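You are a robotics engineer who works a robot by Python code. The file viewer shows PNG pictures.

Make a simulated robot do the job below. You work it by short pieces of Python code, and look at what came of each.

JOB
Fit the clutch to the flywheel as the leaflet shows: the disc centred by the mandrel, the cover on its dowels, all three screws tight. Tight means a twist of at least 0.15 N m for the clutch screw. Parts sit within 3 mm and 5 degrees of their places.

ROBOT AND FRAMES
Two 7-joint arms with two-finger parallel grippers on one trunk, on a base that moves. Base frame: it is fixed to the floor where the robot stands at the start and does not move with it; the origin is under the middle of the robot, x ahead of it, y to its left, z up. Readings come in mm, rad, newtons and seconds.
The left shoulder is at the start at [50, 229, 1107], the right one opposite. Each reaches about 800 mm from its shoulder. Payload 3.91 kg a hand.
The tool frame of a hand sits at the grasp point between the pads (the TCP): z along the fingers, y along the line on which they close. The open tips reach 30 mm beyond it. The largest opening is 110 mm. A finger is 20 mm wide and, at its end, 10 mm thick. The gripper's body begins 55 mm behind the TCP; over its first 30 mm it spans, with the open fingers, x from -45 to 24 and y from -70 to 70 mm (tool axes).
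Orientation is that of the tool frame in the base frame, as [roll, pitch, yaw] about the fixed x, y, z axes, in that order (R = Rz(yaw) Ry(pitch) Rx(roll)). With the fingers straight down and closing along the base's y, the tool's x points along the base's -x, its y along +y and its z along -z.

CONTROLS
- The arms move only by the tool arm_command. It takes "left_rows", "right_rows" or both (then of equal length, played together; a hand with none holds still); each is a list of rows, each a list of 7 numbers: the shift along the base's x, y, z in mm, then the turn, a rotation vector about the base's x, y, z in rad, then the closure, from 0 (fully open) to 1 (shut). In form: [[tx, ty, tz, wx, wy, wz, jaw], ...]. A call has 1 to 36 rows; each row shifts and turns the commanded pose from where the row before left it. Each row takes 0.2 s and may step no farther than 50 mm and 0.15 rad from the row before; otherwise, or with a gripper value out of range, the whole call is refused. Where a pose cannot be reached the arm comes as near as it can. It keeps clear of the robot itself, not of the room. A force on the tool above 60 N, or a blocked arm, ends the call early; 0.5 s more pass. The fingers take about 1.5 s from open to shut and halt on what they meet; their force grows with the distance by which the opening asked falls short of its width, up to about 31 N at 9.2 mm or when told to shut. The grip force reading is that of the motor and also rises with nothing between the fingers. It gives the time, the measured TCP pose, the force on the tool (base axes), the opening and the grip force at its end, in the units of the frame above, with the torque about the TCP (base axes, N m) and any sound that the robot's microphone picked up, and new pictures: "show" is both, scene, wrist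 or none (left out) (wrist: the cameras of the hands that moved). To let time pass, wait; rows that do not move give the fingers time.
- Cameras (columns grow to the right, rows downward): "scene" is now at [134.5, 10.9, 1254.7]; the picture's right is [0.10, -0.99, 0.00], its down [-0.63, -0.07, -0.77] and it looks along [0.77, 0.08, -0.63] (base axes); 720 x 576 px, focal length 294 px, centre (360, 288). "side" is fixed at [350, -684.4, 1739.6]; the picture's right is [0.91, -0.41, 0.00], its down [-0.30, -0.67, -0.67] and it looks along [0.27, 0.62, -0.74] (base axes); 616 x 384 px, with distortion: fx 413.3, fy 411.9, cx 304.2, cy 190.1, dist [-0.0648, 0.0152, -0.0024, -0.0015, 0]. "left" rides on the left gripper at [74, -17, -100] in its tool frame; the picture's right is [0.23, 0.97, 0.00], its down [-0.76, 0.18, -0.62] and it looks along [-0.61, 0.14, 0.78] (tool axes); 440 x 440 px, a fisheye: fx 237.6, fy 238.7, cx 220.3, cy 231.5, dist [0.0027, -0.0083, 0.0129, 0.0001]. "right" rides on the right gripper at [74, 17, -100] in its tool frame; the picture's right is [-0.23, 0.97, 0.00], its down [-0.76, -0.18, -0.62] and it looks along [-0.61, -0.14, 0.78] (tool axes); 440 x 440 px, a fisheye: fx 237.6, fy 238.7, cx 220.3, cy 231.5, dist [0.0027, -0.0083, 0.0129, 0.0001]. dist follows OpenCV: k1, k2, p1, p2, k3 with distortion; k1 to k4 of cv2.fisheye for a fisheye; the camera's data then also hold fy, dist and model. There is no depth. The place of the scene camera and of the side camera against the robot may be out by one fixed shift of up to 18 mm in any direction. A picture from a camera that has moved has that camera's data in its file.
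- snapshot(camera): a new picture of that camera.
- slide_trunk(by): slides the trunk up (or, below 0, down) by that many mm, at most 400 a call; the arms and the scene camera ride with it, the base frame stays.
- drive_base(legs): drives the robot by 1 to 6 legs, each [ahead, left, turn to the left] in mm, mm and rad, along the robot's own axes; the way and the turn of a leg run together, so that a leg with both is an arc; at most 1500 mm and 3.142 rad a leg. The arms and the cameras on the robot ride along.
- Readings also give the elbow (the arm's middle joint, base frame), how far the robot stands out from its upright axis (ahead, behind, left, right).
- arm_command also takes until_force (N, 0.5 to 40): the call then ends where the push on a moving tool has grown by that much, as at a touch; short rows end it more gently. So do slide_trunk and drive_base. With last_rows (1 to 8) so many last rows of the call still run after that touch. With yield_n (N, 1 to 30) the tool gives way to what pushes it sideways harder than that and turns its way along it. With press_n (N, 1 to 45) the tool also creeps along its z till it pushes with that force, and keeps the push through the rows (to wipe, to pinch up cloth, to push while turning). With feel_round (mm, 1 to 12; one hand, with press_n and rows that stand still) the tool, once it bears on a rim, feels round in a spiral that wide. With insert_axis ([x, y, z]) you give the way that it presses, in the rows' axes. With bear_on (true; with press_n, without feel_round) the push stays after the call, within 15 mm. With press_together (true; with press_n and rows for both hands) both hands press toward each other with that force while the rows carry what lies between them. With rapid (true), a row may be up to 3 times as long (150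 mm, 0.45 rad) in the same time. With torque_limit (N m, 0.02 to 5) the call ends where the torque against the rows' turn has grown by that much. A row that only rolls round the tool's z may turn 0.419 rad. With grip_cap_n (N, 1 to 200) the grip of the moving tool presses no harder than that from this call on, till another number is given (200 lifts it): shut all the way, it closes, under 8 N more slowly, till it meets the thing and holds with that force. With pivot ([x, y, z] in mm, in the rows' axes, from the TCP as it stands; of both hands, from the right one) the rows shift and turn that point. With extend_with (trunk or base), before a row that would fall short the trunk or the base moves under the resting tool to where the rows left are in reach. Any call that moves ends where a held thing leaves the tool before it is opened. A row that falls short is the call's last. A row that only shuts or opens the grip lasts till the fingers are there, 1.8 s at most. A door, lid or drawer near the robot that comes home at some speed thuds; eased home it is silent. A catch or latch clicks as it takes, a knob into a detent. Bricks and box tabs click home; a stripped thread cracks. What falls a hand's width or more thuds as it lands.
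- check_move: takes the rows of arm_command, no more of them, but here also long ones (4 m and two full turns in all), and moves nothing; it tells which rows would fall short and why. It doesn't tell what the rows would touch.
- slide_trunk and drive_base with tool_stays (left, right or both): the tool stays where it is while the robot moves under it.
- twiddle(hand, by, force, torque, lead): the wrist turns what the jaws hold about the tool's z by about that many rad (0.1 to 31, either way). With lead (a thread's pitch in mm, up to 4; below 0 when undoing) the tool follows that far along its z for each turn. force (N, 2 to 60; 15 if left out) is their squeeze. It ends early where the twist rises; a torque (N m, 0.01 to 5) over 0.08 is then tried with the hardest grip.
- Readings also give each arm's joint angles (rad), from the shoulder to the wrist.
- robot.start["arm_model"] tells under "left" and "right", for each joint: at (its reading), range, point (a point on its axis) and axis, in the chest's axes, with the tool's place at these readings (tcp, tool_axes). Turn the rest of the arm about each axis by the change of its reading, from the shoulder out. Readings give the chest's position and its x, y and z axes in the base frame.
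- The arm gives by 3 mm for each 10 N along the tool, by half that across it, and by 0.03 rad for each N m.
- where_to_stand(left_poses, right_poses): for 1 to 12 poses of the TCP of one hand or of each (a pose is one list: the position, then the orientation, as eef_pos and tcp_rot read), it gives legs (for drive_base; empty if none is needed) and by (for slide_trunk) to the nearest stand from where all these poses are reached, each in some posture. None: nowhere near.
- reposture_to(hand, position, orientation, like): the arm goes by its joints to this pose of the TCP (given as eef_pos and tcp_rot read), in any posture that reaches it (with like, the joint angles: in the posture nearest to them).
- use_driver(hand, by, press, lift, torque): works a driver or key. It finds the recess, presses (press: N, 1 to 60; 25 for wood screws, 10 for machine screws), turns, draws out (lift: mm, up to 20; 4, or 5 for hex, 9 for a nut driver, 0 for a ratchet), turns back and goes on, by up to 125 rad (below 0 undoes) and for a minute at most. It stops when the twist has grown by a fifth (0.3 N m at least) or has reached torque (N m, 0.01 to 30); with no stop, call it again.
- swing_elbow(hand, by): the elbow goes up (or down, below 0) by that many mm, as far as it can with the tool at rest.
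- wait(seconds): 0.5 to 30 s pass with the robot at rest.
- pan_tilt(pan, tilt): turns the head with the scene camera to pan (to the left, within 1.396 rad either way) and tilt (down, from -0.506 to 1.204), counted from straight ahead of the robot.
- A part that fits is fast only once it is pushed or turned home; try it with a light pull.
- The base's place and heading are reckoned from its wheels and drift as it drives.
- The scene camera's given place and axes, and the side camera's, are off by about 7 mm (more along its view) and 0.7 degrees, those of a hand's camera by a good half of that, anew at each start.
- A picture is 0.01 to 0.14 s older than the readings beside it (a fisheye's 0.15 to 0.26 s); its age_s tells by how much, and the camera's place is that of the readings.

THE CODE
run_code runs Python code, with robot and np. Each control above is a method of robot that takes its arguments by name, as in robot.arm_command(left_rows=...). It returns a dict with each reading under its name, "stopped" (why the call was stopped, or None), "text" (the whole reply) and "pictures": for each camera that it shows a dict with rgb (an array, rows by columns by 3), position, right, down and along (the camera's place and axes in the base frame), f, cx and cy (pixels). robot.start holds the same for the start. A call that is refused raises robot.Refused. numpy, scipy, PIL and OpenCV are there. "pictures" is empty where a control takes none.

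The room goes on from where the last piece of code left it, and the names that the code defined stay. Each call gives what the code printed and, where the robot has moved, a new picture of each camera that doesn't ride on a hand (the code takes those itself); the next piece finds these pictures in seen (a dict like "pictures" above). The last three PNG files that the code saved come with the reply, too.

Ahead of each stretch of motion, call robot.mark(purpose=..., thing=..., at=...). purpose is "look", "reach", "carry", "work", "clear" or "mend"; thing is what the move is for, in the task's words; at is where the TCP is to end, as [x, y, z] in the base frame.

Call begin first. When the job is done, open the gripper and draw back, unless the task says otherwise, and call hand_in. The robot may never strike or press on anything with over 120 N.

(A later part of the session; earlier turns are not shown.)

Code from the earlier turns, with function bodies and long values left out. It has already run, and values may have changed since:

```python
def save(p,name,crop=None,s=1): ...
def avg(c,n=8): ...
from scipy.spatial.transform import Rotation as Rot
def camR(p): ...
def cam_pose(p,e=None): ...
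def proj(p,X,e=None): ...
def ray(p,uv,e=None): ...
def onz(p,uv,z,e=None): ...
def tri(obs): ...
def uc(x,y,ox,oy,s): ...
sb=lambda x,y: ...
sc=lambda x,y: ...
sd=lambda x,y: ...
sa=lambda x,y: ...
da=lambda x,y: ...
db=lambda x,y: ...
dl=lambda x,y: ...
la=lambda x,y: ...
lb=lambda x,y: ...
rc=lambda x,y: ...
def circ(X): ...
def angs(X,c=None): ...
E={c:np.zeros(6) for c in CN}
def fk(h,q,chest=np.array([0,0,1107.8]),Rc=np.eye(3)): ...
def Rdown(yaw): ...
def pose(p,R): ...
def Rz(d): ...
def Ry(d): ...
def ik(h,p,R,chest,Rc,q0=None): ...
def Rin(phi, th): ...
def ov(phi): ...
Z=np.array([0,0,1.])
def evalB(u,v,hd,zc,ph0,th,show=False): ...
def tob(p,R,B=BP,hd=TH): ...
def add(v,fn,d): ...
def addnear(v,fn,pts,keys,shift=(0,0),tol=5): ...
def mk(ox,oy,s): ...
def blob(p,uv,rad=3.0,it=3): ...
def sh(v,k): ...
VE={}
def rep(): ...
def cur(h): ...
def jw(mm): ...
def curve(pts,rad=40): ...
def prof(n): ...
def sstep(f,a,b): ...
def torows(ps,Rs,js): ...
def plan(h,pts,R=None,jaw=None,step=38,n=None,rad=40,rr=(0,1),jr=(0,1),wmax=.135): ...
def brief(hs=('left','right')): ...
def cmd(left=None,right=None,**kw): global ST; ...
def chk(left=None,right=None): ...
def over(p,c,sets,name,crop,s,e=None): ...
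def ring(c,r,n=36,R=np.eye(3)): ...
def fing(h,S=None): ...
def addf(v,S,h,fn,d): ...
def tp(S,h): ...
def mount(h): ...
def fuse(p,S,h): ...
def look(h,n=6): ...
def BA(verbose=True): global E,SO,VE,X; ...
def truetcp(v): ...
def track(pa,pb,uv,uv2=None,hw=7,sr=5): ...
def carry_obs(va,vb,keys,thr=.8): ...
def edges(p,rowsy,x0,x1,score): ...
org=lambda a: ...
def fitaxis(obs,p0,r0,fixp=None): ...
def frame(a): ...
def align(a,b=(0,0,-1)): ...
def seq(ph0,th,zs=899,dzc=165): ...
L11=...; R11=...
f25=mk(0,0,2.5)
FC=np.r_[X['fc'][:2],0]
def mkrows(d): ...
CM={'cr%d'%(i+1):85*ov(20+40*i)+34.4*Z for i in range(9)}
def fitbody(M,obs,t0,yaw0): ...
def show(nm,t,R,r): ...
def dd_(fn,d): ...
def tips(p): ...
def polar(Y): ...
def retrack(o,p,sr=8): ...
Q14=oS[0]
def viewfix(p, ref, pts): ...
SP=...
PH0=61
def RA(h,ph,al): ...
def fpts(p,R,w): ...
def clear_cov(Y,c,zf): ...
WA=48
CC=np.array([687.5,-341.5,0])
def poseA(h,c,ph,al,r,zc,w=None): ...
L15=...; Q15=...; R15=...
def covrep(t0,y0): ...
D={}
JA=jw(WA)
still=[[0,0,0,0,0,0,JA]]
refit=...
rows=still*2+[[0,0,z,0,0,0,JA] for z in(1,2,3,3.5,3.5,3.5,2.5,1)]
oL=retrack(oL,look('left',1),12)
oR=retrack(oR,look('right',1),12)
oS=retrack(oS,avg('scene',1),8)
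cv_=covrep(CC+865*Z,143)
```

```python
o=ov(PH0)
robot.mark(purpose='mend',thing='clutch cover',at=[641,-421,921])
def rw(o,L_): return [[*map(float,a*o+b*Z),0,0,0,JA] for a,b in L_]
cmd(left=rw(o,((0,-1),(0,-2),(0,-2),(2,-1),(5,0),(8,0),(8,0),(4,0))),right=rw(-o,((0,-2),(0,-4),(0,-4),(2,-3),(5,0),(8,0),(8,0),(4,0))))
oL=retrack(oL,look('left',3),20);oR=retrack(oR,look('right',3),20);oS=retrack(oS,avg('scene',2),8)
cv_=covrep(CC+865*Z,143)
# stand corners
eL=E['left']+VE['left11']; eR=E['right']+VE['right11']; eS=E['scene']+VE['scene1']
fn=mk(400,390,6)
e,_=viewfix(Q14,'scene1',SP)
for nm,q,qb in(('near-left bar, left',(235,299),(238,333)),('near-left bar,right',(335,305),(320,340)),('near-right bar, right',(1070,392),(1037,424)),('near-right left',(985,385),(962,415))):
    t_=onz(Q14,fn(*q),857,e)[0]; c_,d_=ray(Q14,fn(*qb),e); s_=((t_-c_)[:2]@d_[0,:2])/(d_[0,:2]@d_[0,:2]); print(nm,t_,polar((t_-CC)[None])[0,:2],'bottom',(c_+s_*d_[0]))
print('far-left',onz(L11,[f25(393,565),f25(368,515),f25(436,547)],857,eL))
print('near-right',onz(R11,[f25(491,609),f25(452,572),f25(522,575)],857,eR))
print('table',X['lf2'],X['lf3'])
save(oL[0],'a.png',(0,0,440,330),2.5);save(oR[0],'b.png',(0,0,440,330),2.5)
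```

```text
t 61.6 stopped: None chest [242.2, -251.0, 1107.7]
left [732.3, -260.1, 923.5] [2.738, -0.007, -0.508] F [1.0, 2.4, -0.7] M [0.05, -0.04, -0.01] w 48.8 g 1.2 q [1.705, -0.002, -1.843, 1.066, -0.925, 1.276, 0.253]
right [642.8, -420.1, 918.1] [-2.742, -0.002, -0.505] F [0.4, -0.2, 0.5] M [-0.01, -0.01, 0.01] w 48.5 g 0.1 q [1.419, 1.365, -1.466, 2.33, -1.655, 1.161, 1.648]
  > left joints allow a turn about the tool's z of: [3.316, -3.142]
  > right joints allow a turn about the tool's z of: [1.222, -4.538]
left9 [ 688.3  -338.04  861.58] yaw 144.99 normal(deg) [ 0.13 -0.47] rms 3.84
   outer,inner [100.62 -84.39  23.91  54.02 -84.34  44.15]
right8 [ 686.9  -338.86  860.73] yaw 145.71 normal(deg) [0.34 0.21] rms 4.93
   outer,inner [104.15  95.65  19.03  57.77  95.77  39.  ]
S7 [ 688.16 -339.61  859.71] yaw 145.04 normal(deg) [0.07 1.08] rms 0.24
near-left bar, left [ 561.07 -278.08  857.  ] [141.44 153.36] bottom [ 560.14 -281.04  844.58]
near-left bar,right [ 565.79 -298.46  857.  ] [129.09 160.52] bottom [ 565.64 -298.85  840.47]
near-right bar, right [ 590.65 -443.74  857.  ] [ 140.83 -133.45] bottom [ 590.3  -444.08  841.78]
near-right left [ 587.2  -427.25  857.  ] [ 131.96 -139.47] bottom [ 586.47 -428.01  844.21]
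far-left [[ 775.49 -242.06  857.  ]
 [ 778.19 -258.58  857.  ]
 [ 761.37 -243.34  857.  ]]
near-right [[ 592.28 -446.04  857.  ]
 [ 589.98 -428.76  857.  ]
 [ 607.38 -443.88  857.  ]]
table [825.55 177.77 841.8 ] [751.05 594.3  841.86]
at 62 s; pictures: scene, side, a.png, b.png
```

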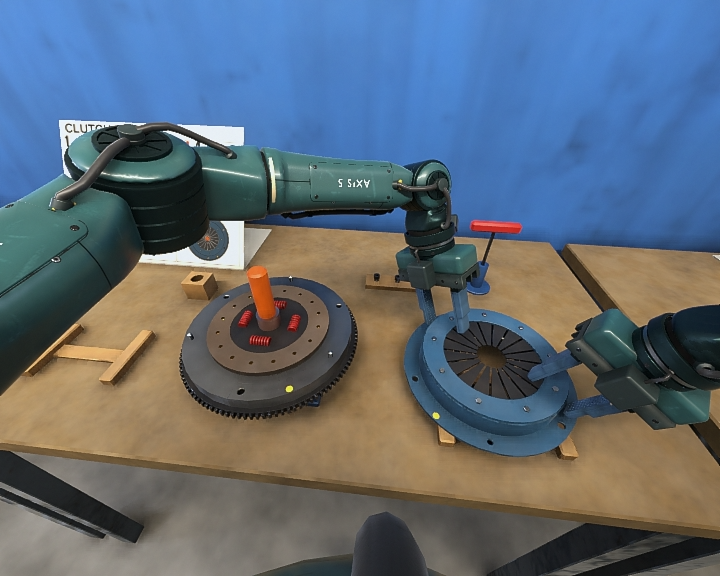

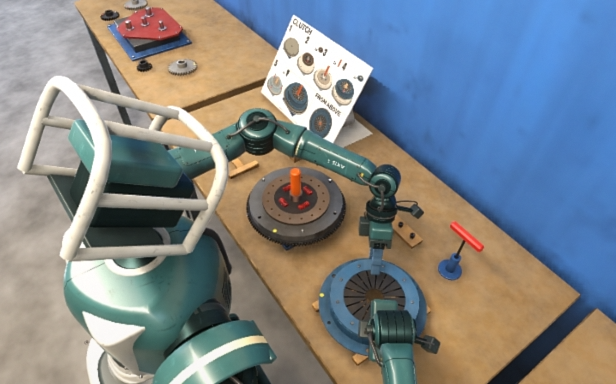

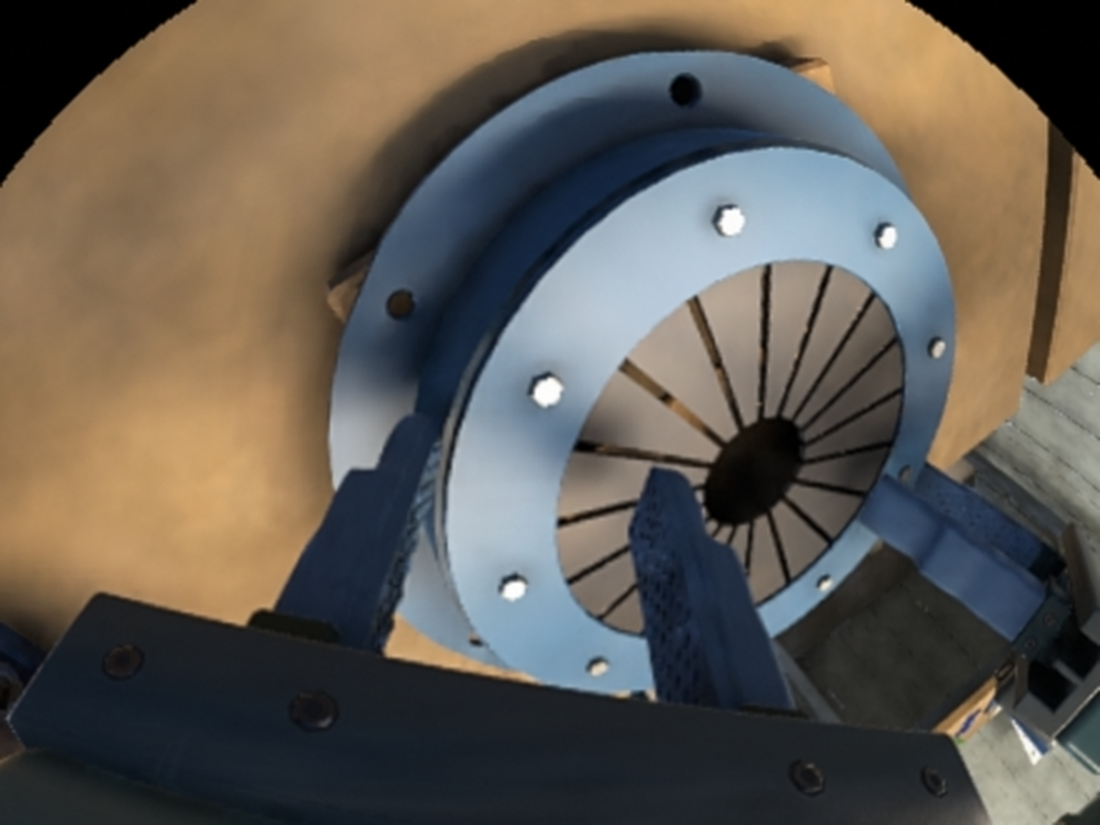

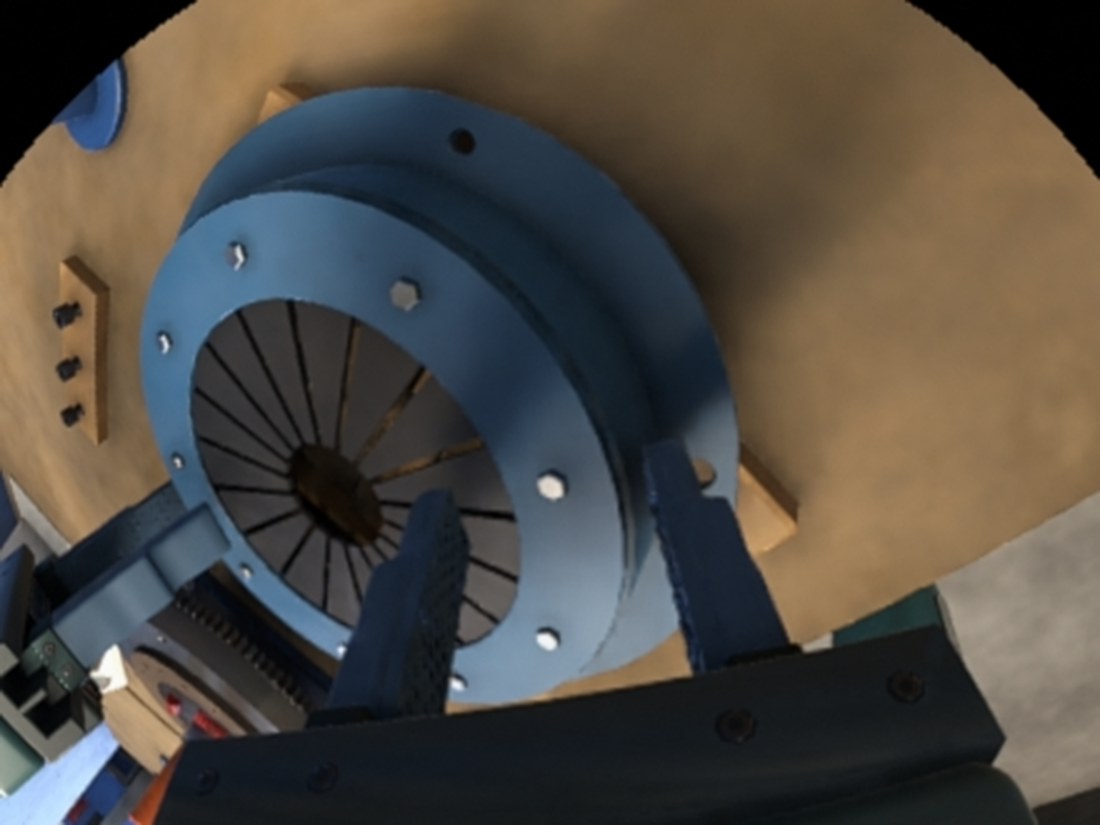

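```python
CC=np.array([687.8,-338.5,0]); ZF=859.8; PH0=60; THT=27
def clear_all(Y):
    a=polar(Y-CC-ZF*Z); r,z=a[:,0],a[:,2]
    def box(r0,r1,z0,z1): return np.hypot(np.maximum(0,np.maximum(r0-r,r-r1)),np.maximum(0,np.maximum(z-z1,z0-z)))
    return min(np.minimum(np.minimum(box(69,101,0,33),box(0,69,0,29)),box(0,125,-3,0)).min(),(Y[:,2]-842).min())
RW={};RX={};ok=True
for h,a0 in(('left',0),('right',180)):
    o=ov(PH0+a0); p0,Ra=cur(h); pa=p0+5*o+4*Z; pb=CC+141*o+881*Z; Rb=Rin(PH0+a0,THT); rv=Rot.from_matrix(Rb@Ra.T).as_rotvec()
    n=15; fs=np.linspace(0,1,n+1); fs=1-(1-fs)**1.25; fr=prof(n); cv,_=curve([pa,np.r_[(pa+12*o)[:2],945],np.r_[pb[:2],935],pb],30)
    ps=[cv(f) for f in fs]; Rs=[Rot.from_rotvec(rv*f).as_matrix()@Ra for f in fr]; ws=WA+(110-WA)*np.clip((np.linspace(0,1,n+1)-.15)/.5,0,1)
    cl=[round(float(clear_all(fpts(p,R,w))),1) for p,R,w in zip(ps,Rs,ws)]; RW[h]=[[*map(float,pa-p0+(1*o if h=='left' else 0)),0,0,0,JA]]+torows(ps,Rs,[jw(w) for w in ws]); print(h,cl,np.linalg.norm(np.array(RW[h])[:,3:6],axis=1).max()); ok&=min(cl)>2.5
    ps=[pb];Rs=[Rb]
    for f,z,r in[(0,0,132),(0,0,114),(0,70,114),(.15,135,114),(.35,182,114),(.6,182,114),(.8,182,114),(1,182,114),(1,110,114),(1,55,114),(1,52,142),(1,90,142)]:
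        ph=PH0+a0+75*f; ps.append(CC+(FC-CC)*f+r*ov(ph)+(874+z)*Z);Rs.append(Rin(ph,THT))
    RX[h]=RW[h]+torows(ps,Rs,[0]*len(ps))
if ok and 'every row' in chk(**RX):
    robot.mark(purpose='mend',thing='clutch cover',at=list(map(float,pb)))
    cmd(**RW)
    L16=look('left',3);R16=look('right',3);Q16=avg('scene',2)
    save(L16,'a.png',(0,0,440,330),2.5);save(R16,'b.png',(0,0,440,330),2.5);save(Q16,'c.png',(370,250,650,480),4.5)
```

```text
left [4.4, 10.2, 18.0, 26.8, 30.9, 28.8, 24.0, 18.5, 13.6, 9.2, 5.8, 12.2, 13.3, 9.5, 5.3, 5.6] 0.12858017211116315
right [7.6, 11.5, 17.0, 26.2, 31.1, 29.2, 24.6, 19.2, 14.0, 9.3, 6.4, 12.7, 13.5, 9.5, 5.3, 5.6] 0.12624516043214135
check: every row is in reach
t 65.1 stopped: None chest [242.0, -251.1, 1107.7]
left [759.1, -216.0, 881.4] [3.133, -0.47, -2.088] F [-0.2, 1.1, -0.8] M [0.01, 0.0, -0.01] w 109.9 g 0.0 q [1.496, 0.044, -1.641, 0.892, -1.11, 1.415, -1.477]
right [614.7, -461.3, 880.8] [-3.139, -0.473, 1.047] F [0.2, 0.5, -0.9] M [-0.02, 0.04, 0.0] w 110.0 g 0.1 q [1.25, 1.6, -1.499, 2.402, -1.717, 0.923, -0.07]
  > left joints allow a turn about the tool's z of: [1.571, -4.712]
  > right joints allow a turn about the tool's z of: [2.967, -2.793]
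at 65 s; pictures: scene, side, a.png, b.png, c.png
```

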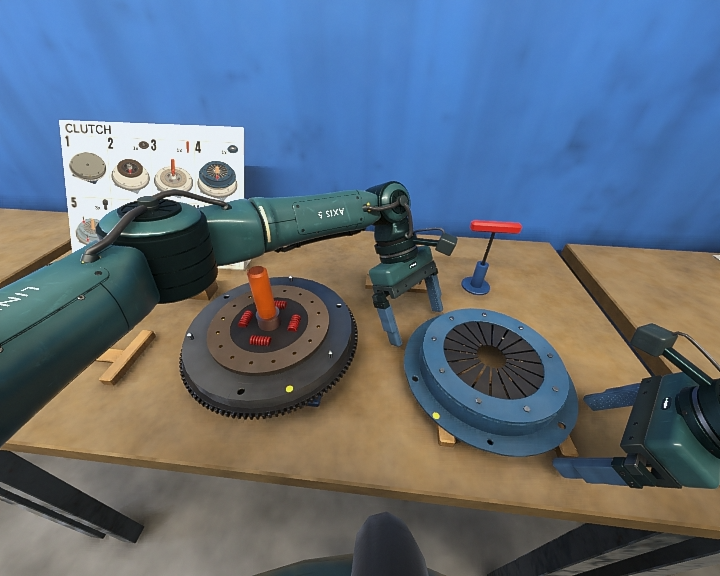

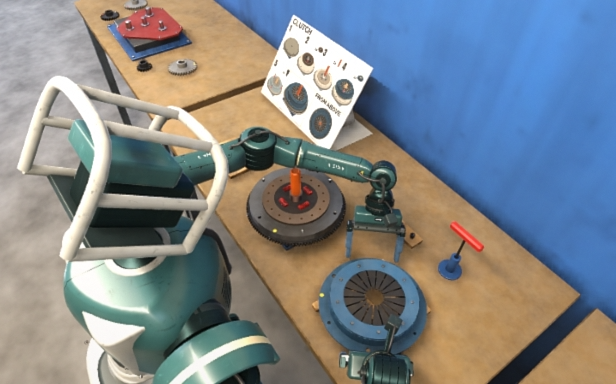

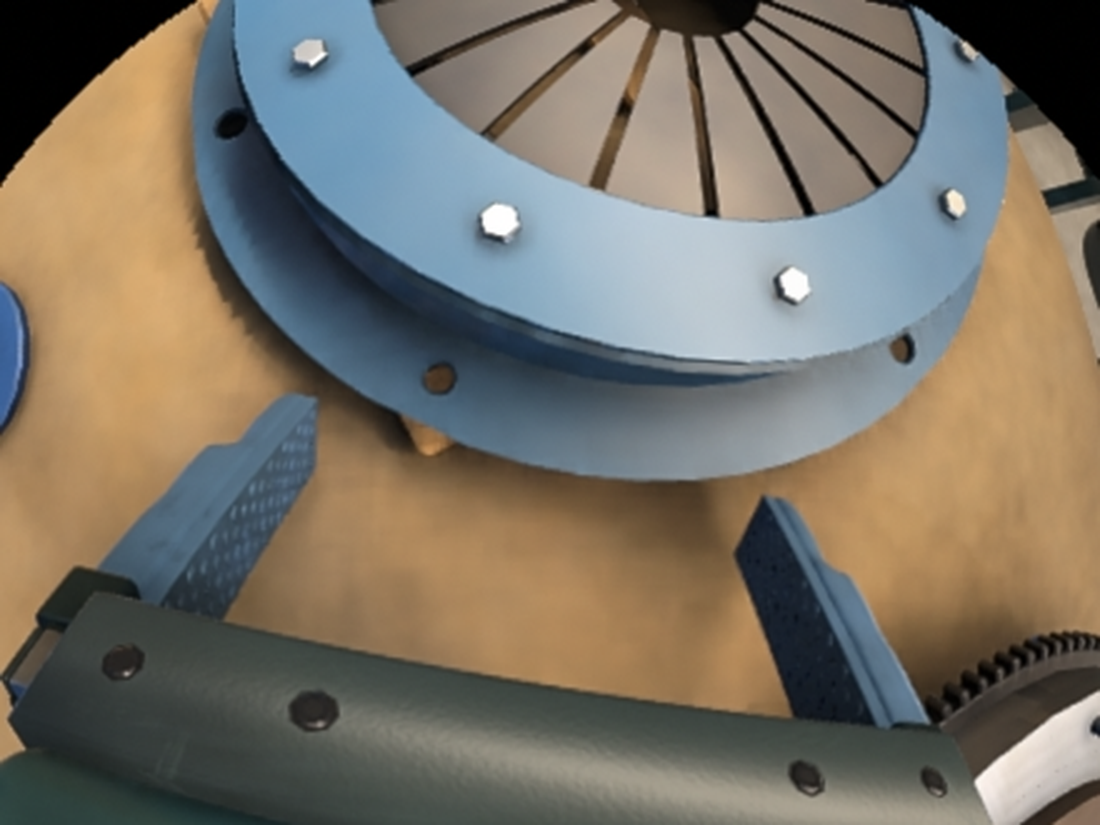

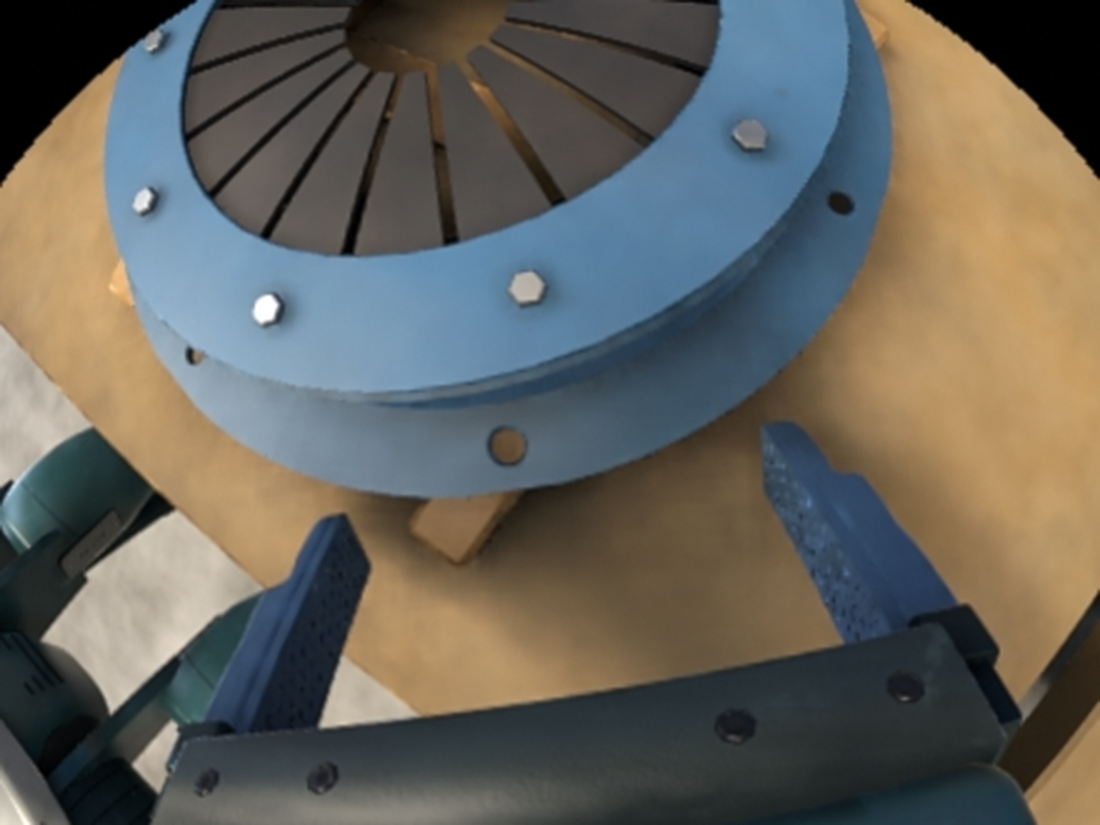

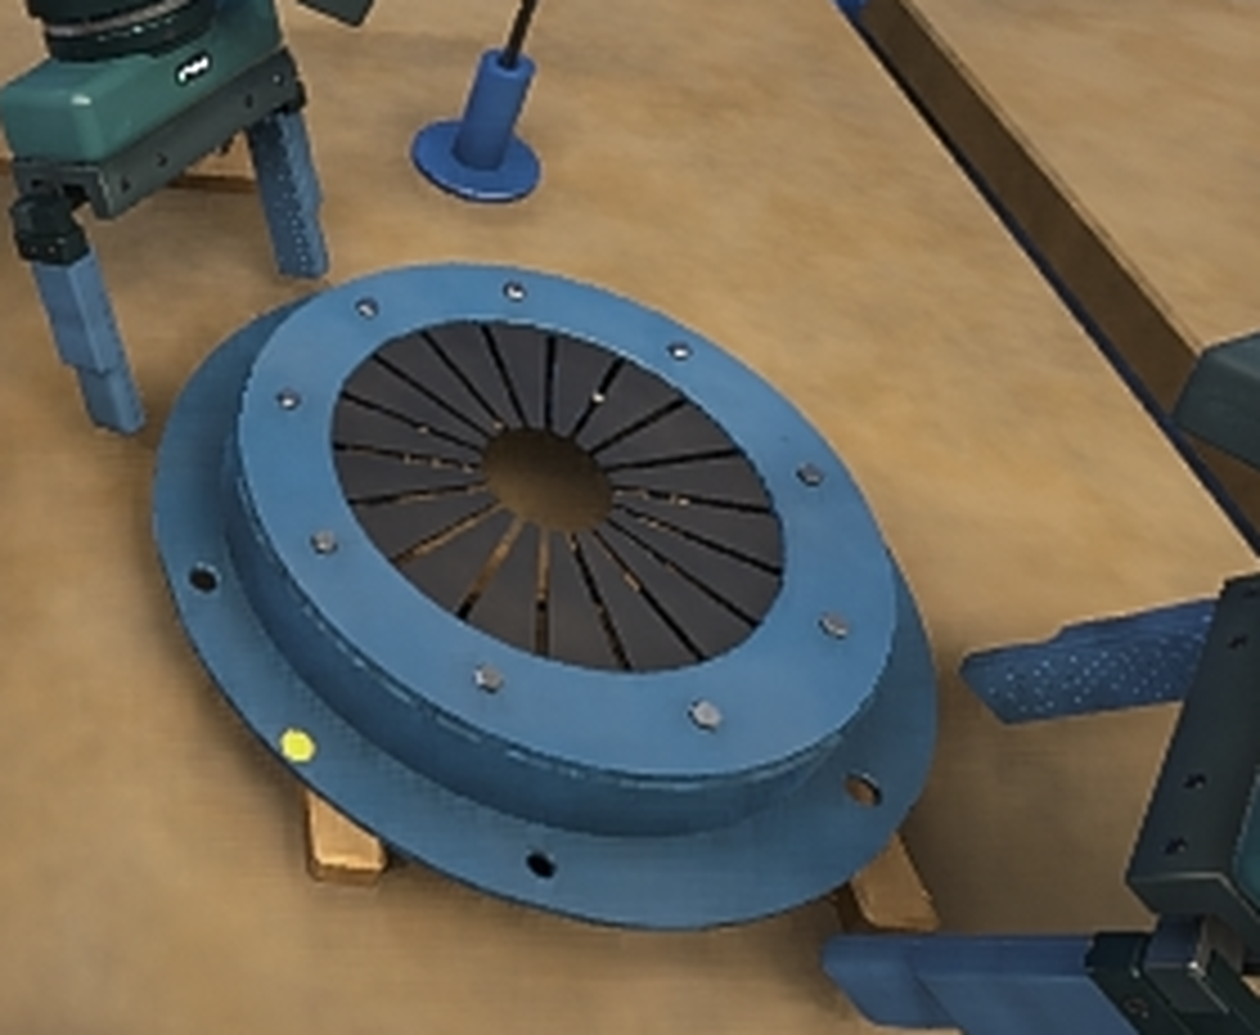

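```python
oL=(L16,E['left'],dd_(f25,{'cr7':(499,221),'cr8':(793,284),'cr9':(954,202),'cr6':(309,52),'cd':(439,379),'cf':(232,124),'ca':(903,348)}))
oR=(R16,E['right'],dd_(f25,{'cr3':(527,287),'cr4':(750,133),'cr2':(267,309),'cr1':(145,200),'cr9':(154,40),'cc':(507,445),'ce':(841,203)}))
oS=(Q16,E['scene'],dd_(mk(370,250,4.5),{'cy':(298,746),'ca':(203,580),'cb':(541,863),'cc':(864,790),'cr1':(489,677),'cr2':(705,712),'cr3':(835,624),'cr4':(811,473),'cr5':(679,350),'cr6':(514,290),'cr7':(367,307),'cr8':(288,399),'cr9':(323,541)}))
def covrep(t0,y0):
    out={}
    for nm,o in(('left',oL),('right',oR),('S',oS)):
        if o is None or len(o[2])<4: continue
        t,R,r=fitbody(CM,[o],t0,y0); show(nm+str(len(o[2])),t,R,r); out[nm]=(t,R)
        if nm!='S':
            print('   tips r,az,z',polar((tips(o[0])-t)@R)[[0,2]].ravel()); out[nm]=(t,R,o[0]['tcp'])
    return out
cv_=covrep(CC+860*Z,145)
D={}
for h,a in(('left',PH0),('right',PH0+180)):
    t,R,m=cv_[h]; D[h]=t+R@Rz(-145.3)@(133.7*ov(a)+14.3*Z)-m; print(h,D[h],m+D[h])
still=[[0,0,0,0,0,0,0]]
if max(np.linalg.norm(d) for d in D.values())<15:
    robot.mark(purpose='mend',thing='clutch cover',at=list(map(float,cur('right')[0]+D['right'])))
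    RW={h:[[float(d[0]*a),float(d[1]*a),float(d[2]*b),0,0,0,0] for a,b in((.1,.4),(.3,.4),(.4,.2),(.2,0))] for h,d in D.items()}
    cmd(**RW)
    cmd(left=still*5,right=still*5,press_n=25,press_together=True)
    oL=refit(oL,look('left',2),*cv_['left'][:2]);oR=refit(oR,look('right',2),*cv_['right'][:2]);oS=retrack(oS,avg('scene',1))
    cv_=covrep(CC+860*Z,145)
    save(oL[0],'a.png',(0,0,440,330),2.5);save(oR[0],'b.png',(0,0,440,330),2.5)
```

```text
left7 [ 686.71 -337.51  857.08] yaw 144.85 normal(deg) [-0.25 -0.73] rms 0.37
   tips r,az,z [ 131.37 -110.48    0.51  130.58  -59.91    1.07]
right7 [ 684.94 -338.21  858.2 ] yaw 146.3 normal(deg) [-0.31  0.03] rms 0.34
   tips r,az,z [131.04  68.91   0.83 131.89 119.34   0.09]
S13 [ 687.39 -338.71  860.3 ] yaw 145.46 normal(deg) [0.36 0.19] rms 0.21
left [-3.68 -6.45 -8.49] [ 754.4  -222.44  873.13]
right [ 4.9   6.17 -8.34] [ 620.05 -455.14  872.22]
t 66.2 stopped: None chest [242.1, -251.1, 1107.7]
left [754.3, -223.3, 873.4] [3.13, -0.469, -2.087] F [0.2, -0.1, -1.1] M [0.01, 0.0, 0.04] w 109.9 g 0.0 q [1.482, 0.033, -1.648, 0.902, -1.119, 1.393, -1.461]
right [623.5, -454.1, 872.7] [-3.14, -0.474, 1.044] F [-0.3, -0.4, -0.5] M [-0.03, 0.02, 0.01] w 110.0 g 0.0 q [1.234, 1.555, -1.508, 2.379, -1.756, 0.913, -0.037]
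  > left joints allow a turn about the tool's z of: [1.571, -4.712]
  > right joints allow a turn about the tool's z of: [2.967, -2.967]
t 67.6 stopped: None chest [241.7, -251.4, 1107.7]
left [752.4, -224.3, 872.6] [3.136, -0.449, -2.085] F [10.5, 18.8, -1.9] M [0.38, -0.09, -0.09] w 110.0 g 0.0 q [1.489, 0.038, -1.655, 0.929, -1.138, 1.379, -1.435]
right [624.4, -451.5, 870.4] [-3.141, -0.443, 1.045] F [-15.5, -23.5, 2.9] M [-0.46, 0.12, 0.25] w 110.0 g 0.7 q [1.237, 1.522, -1.499, 2.372, -1.766, 0.958, -0.01]
  > left_mean force: [8.3, 13.78, -1.88]
  > right_mean force: [-11.82, -17.39, 2.63]
  > left joints allow a turn about the tool's z of: [1.571, -4.712]
  > right joints allow a turn about the tool's z of: [2.967, -2.967]
left7 [ 687.97 -338.15  859.46] yaw 145.56 normal(deg) [-0.37 -0.9 ] rms 0.91
   tips r,az,z [ 122.05 -112.35  -11.09  122.33  -57.79  -10.83]
right7 [ 688.69 -339.45  859.34] yaw 145.33 normal(deg) [0.3  0.14] rms 3.35
   tips r,az,z [121.51  67.02 -11.95 121.25 121.97 -11.7 ]
S12 [ 687.5  -338.83  860.41] yaw 145.38 normal(deg) [0.27 0.24] rms 0.22
at 68 s; pictures: scene, side, a.png, b.png
```

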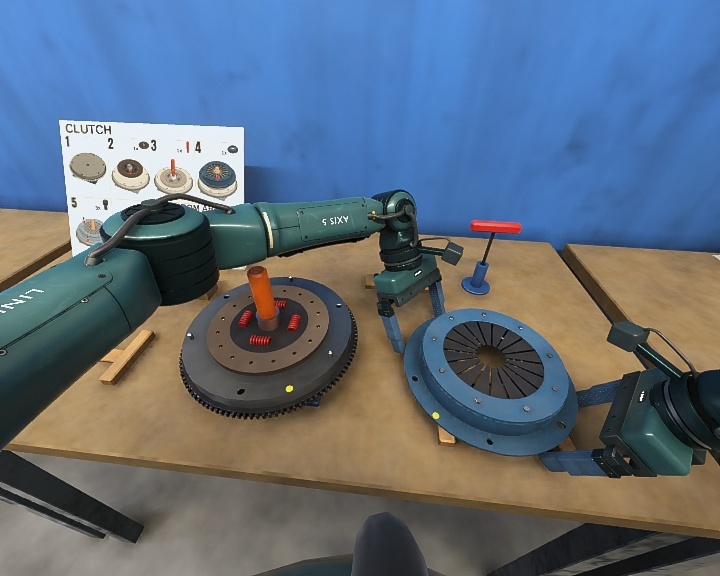

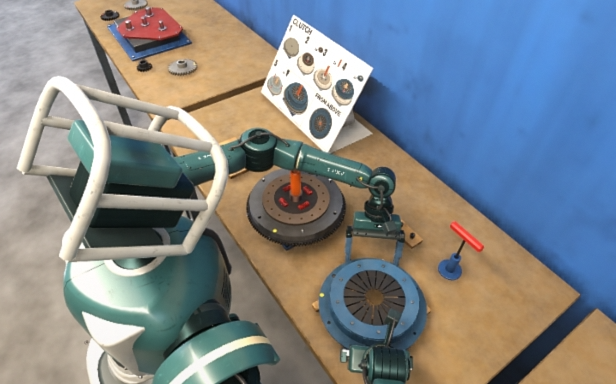

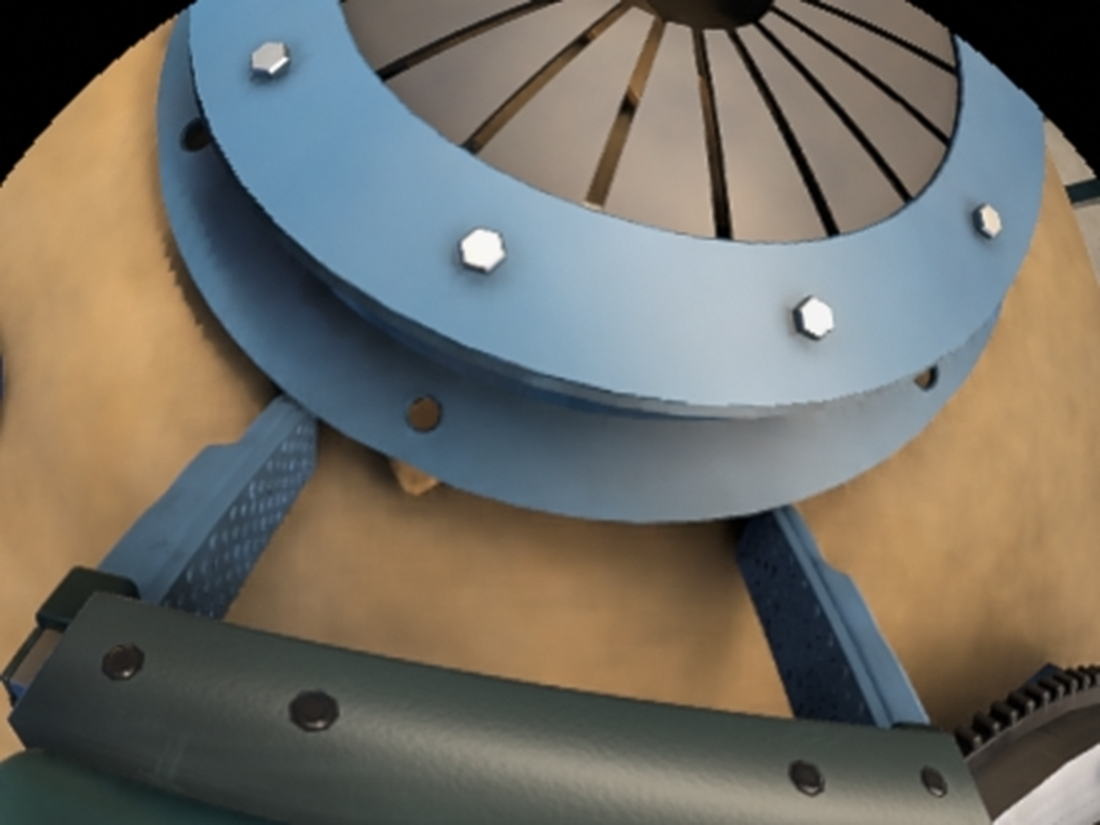

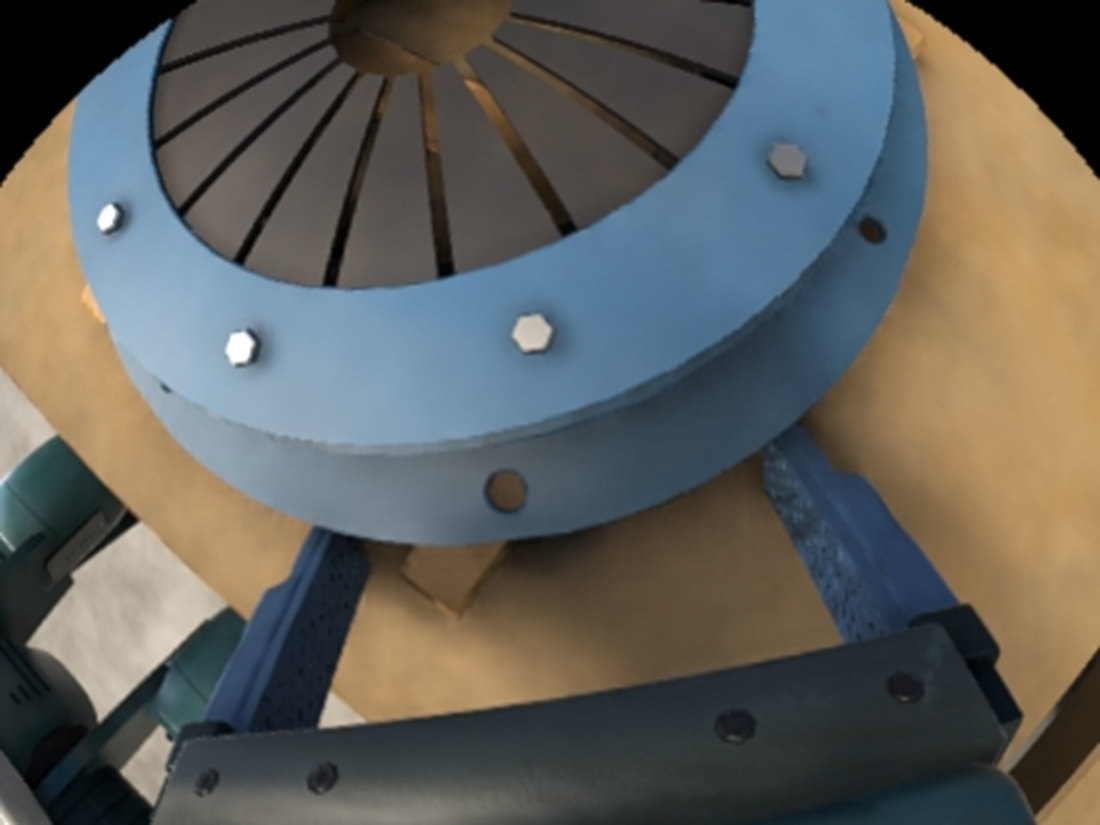

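```python
oL=(oL[0],E['left'],dd_(f25,{'cr7':(483,249),'cr8':(814,317),'cr9':(988,220),'cr6':(269,58),'cd':(424,414)}))
oR=(oR[0],E['right'],dd_(f25,{'cr3':(533,332),'cr4':(788,159),'cr2':(241,347),'cr1':(108,217),'cc':(506,491),'ce':(873,230)}))
cv_=covrep(CC+860*Z,145)
robot.mark(purpose='carry',thing='clutch cover',at=[625,-451,888])
rows=still+[[0,0,z,0,0,0,0] for z in(1,2,3,4,4,4,3,1)]
cmd(left=rows,right=rows,press_n=33,press_together=True)
oL=retrack(oL,look('left',1),10);oR=retrack(oR,look('right',1),10);oS=refit(oS,avg('scene',1),CC+[2,2,875],Rz(145.4),sr=5)
cv_=covrep(CC+875*Z,145)
save(oL[0],'a.png',(0,0,440,330),2.5);save(oR[0],'b.png',(0,0,440,330),2.5);save(oS[0],'c.png',(370,250,650,480),4.5)
```

```text
left5 [ 687.48 -338.82  860.12] yaw 145.57 normal(deg) [-0.23 -0.16] rms 0.16
   tips r,az,z [ 122.93 -112.17  -10.65  123.15  -58.03   -9.9 ]
right6 [ 688.77 -339.11  859.77] yaw 145.35 normal(deg) [ 0.35 -0.08] rms 0.32
   tips r,az,z [121.78  67.13 -12.23 121.63 121.92 -11.68]
S12 [ 687.5  -338.83  860.41] yaw 145.38 normal(deg) [0.27 0.24] rms 0.22
t 69.7 stopped: None chest [244.3, -252.5, 1108.1]
left [753.9, -222.9, 888.1] [3.128, -0.426, -2.077] F [16.2, 28.6, -12.7] M [0.76, -0.27, -0.2] w 110.0 g 0.2 q [1.522, 0.044, -1.648, 0.948, -1.141, 1.405, -1.403]
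right [626.5, -449.7, 885.1] [-3.132, -0.423, 1.048] F [-17.1, -27.4, -12.3] M [-0.7, 0.28, 0.38] w 110.0 g 0.6 q [1.271, 1.508, -1.459, 2.374, -1.709, 1.031, -0.005]
  > left joints allow a turn about the tool's z of: [1.571, -4.712]
  > right joints allow a turn about the tool's z of: [2.967, -2.967]
left5 [ 689.6  -337.    874.74] yaw 145.74 normal(deg) [ 0.03 -0.8 ] rms 0.12
   tips r,az,z [ 122.83 -112.12  -10.81  122.99  -57.91  -10.27]
right5 [ 690.11 -337.7   874.74] yaw 145.64 normal(deg) [ 0.86 -0.09] rms 0.22
   tips r,az,z [121.23  67.02 -13.25 121.08 122.08 -12.65]
S11 [ 689.78 -336.54  875.27] yaw 145.58 normal(deg) [ 0.29 -0.2 ] rms 0.28
at 70 s; pictures: scene, side, a.png, b.png, c.png
```

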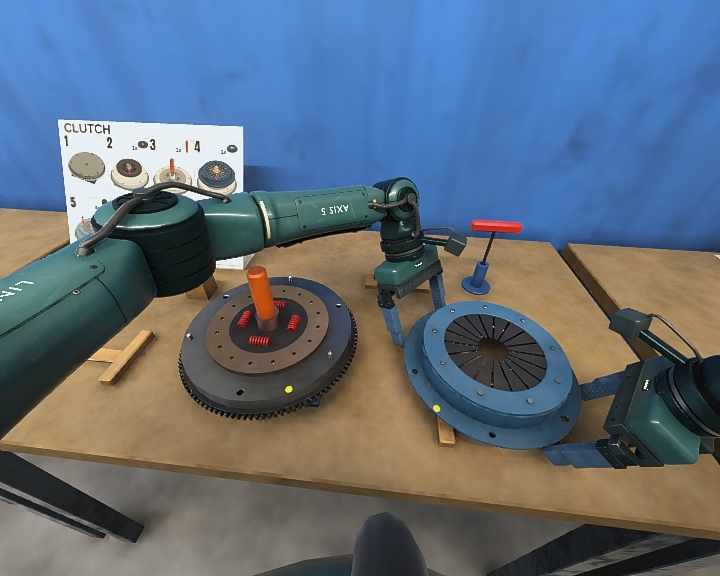

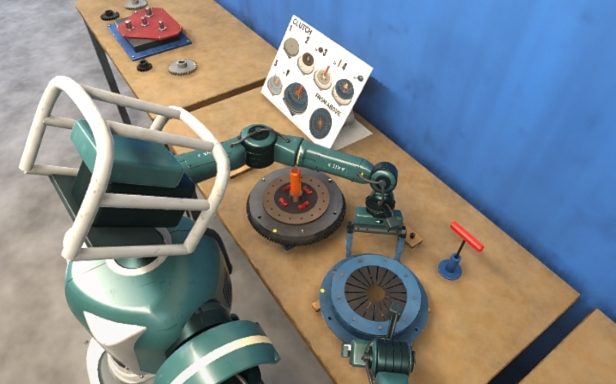

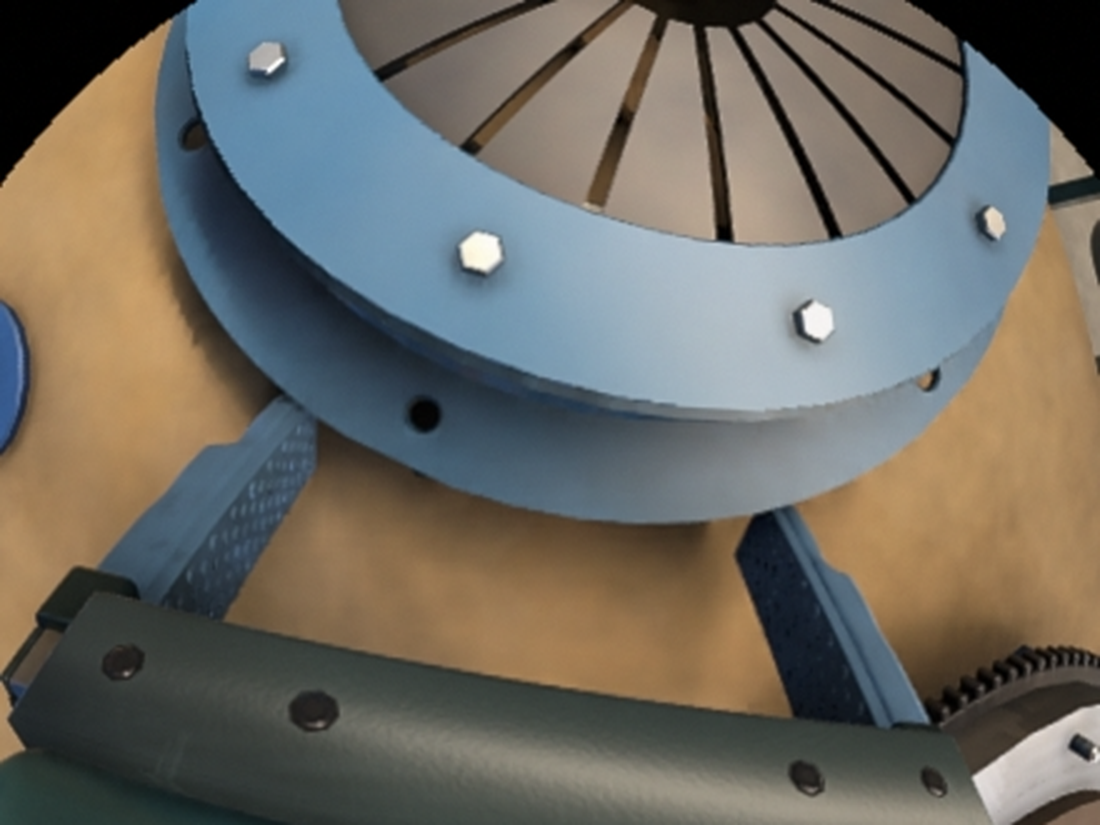

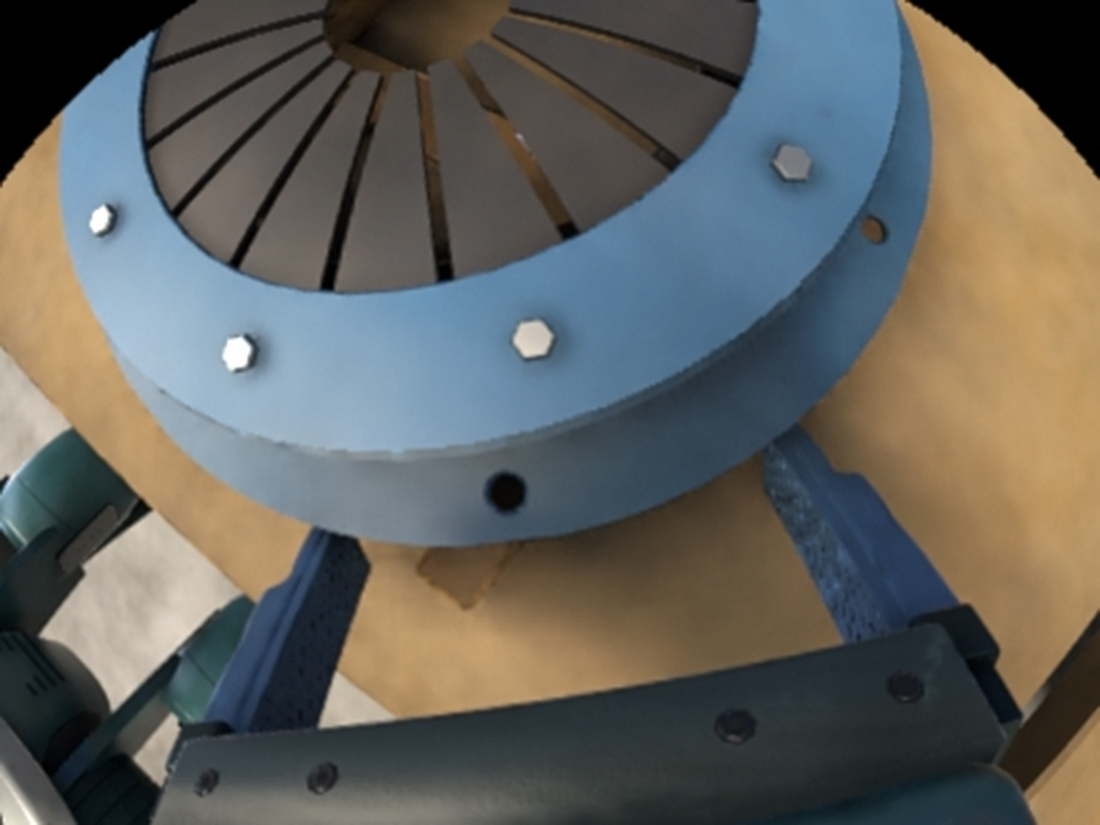

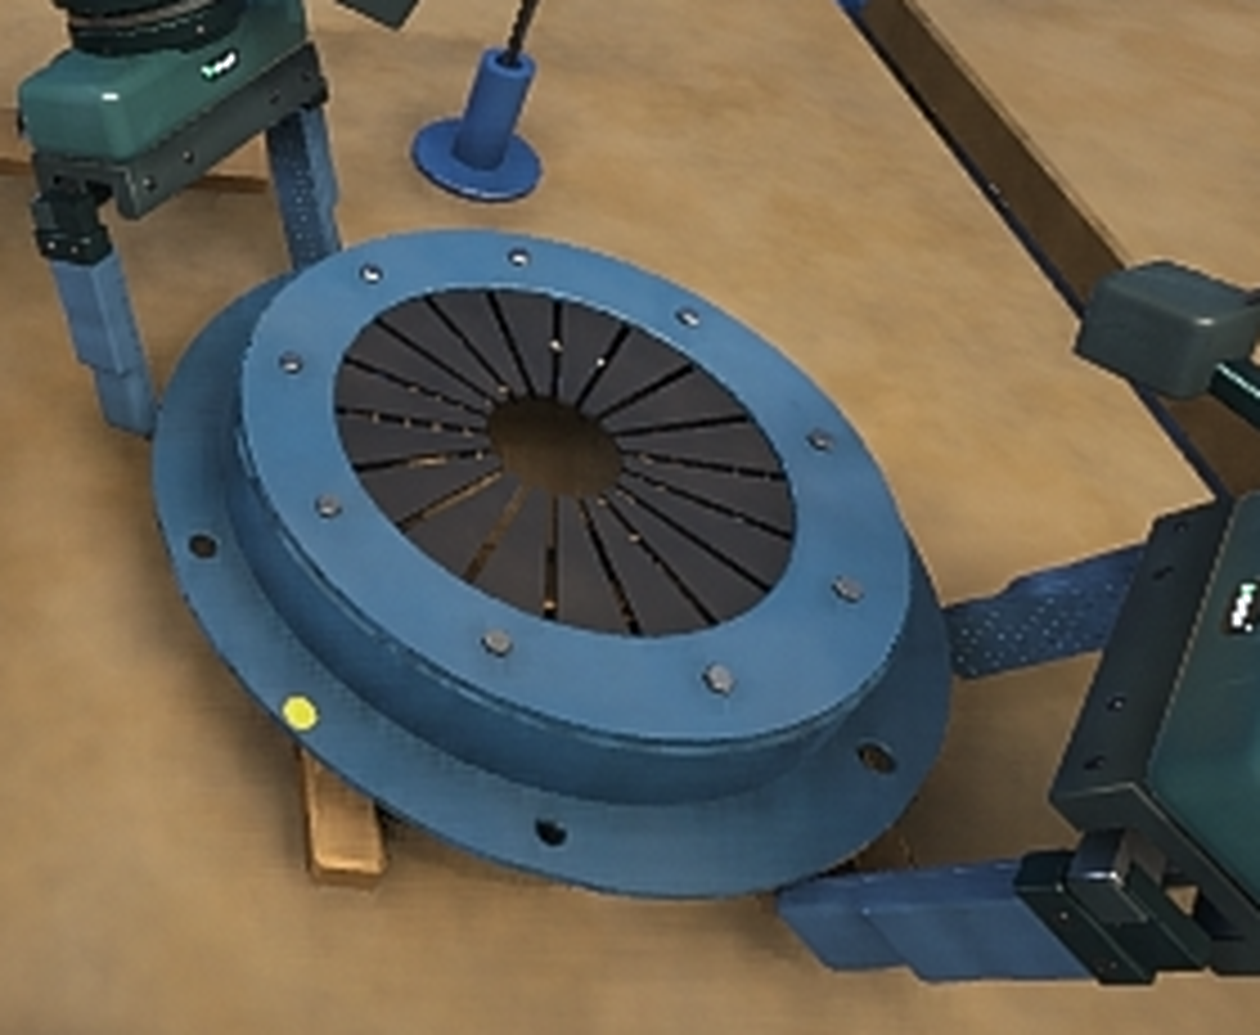

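```python
C0=np.array([689.8,-337.0,875.0]); Y0=145.63; YF=220.27
C1=np.array([FC[0],FC[1],1042.])
cv,Ln=curve([C0,np.r_[C0[:2],1042],C1],150)
def frac(p): return np.linalg.norm((p-C0)[:2])/np.linalg.norm((C1-C0)[:2])
def carry_rows(ps,yaws): return [[*map(float,ps[i+1]-ps[i]),0,0,float(np.radians(yaws[i+1]-yaws[i])),0] for i in range(len(ps)-1)]
ps=[cv(f*.53) for f in prof(16)]; yaws=[Y0+(YF-Y0)*frac(p) for p in ps]; print(ps[-1],yaws[-1])
rows=carry_rows(ps,yaws); pv=C0+[0,0,10]-cur('right')[0]
robot.mark(purpose='carry',thing='clutch cover',at=list(map(float,C1+130*ov(315)+10*Z)))
cmd(left=rows,right=rows,press_n=33,press_together=True,pivot=list(map(float,pv)))
oL=retrack(oL,look('left',1),10);oR=retrack(oR,look('right',1),10);oS=None
cv_=covrep(ps[-1],yaws[-1])
```

```text
[ 671.51 -220.51 1040.81] 171.97097410358725
t 73.5 stopped: None chest [244.1, -252.2, 1108.1]
left [687.8, -93.2, 1053.5] [3.13, -0.448, -1.636] F [-0.4, 16.1, -12.2] M [0.49, -0.04, -0.37] w 110.0 g 0.5 q [1.791, 0.62, -1.506, 1.581, -1.054, 1.457, -0.813]
right [667.3, -353.9, 1052.9] [-3.124, -0.446, 1.486] F [0.5, -15.9, -12.7] M [-0.48, 0.08, -0.09] w 110.0 g 0.9 q [1.559, 1.03, -1.147, 2.039, -1.251, 1.513, -0.253]
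  > left joints allow a turn about the tool's z of: [2.269, -4.363]
  > right joints allow a turn about the tool's z of: [3.316, -2.793]
left5 [ 677.55 -224.22 1040.83] yaw 170.93 normal(deg) [ 0.54 -0.55] rms 0.19
   tips r,az,z [ 122.77 -112.16  -10.61  122.66  -57.85  -10.65]
right4 [ 677.33 -224.46 1041.4 ] yaw 170.99 normal(deg) [1.16 0.42] rms 0.06
   tips r,az,z [121.64  67.09 -12.47 121.51 121.95 -12.09]
at 73 s; pictures: scene, side
```

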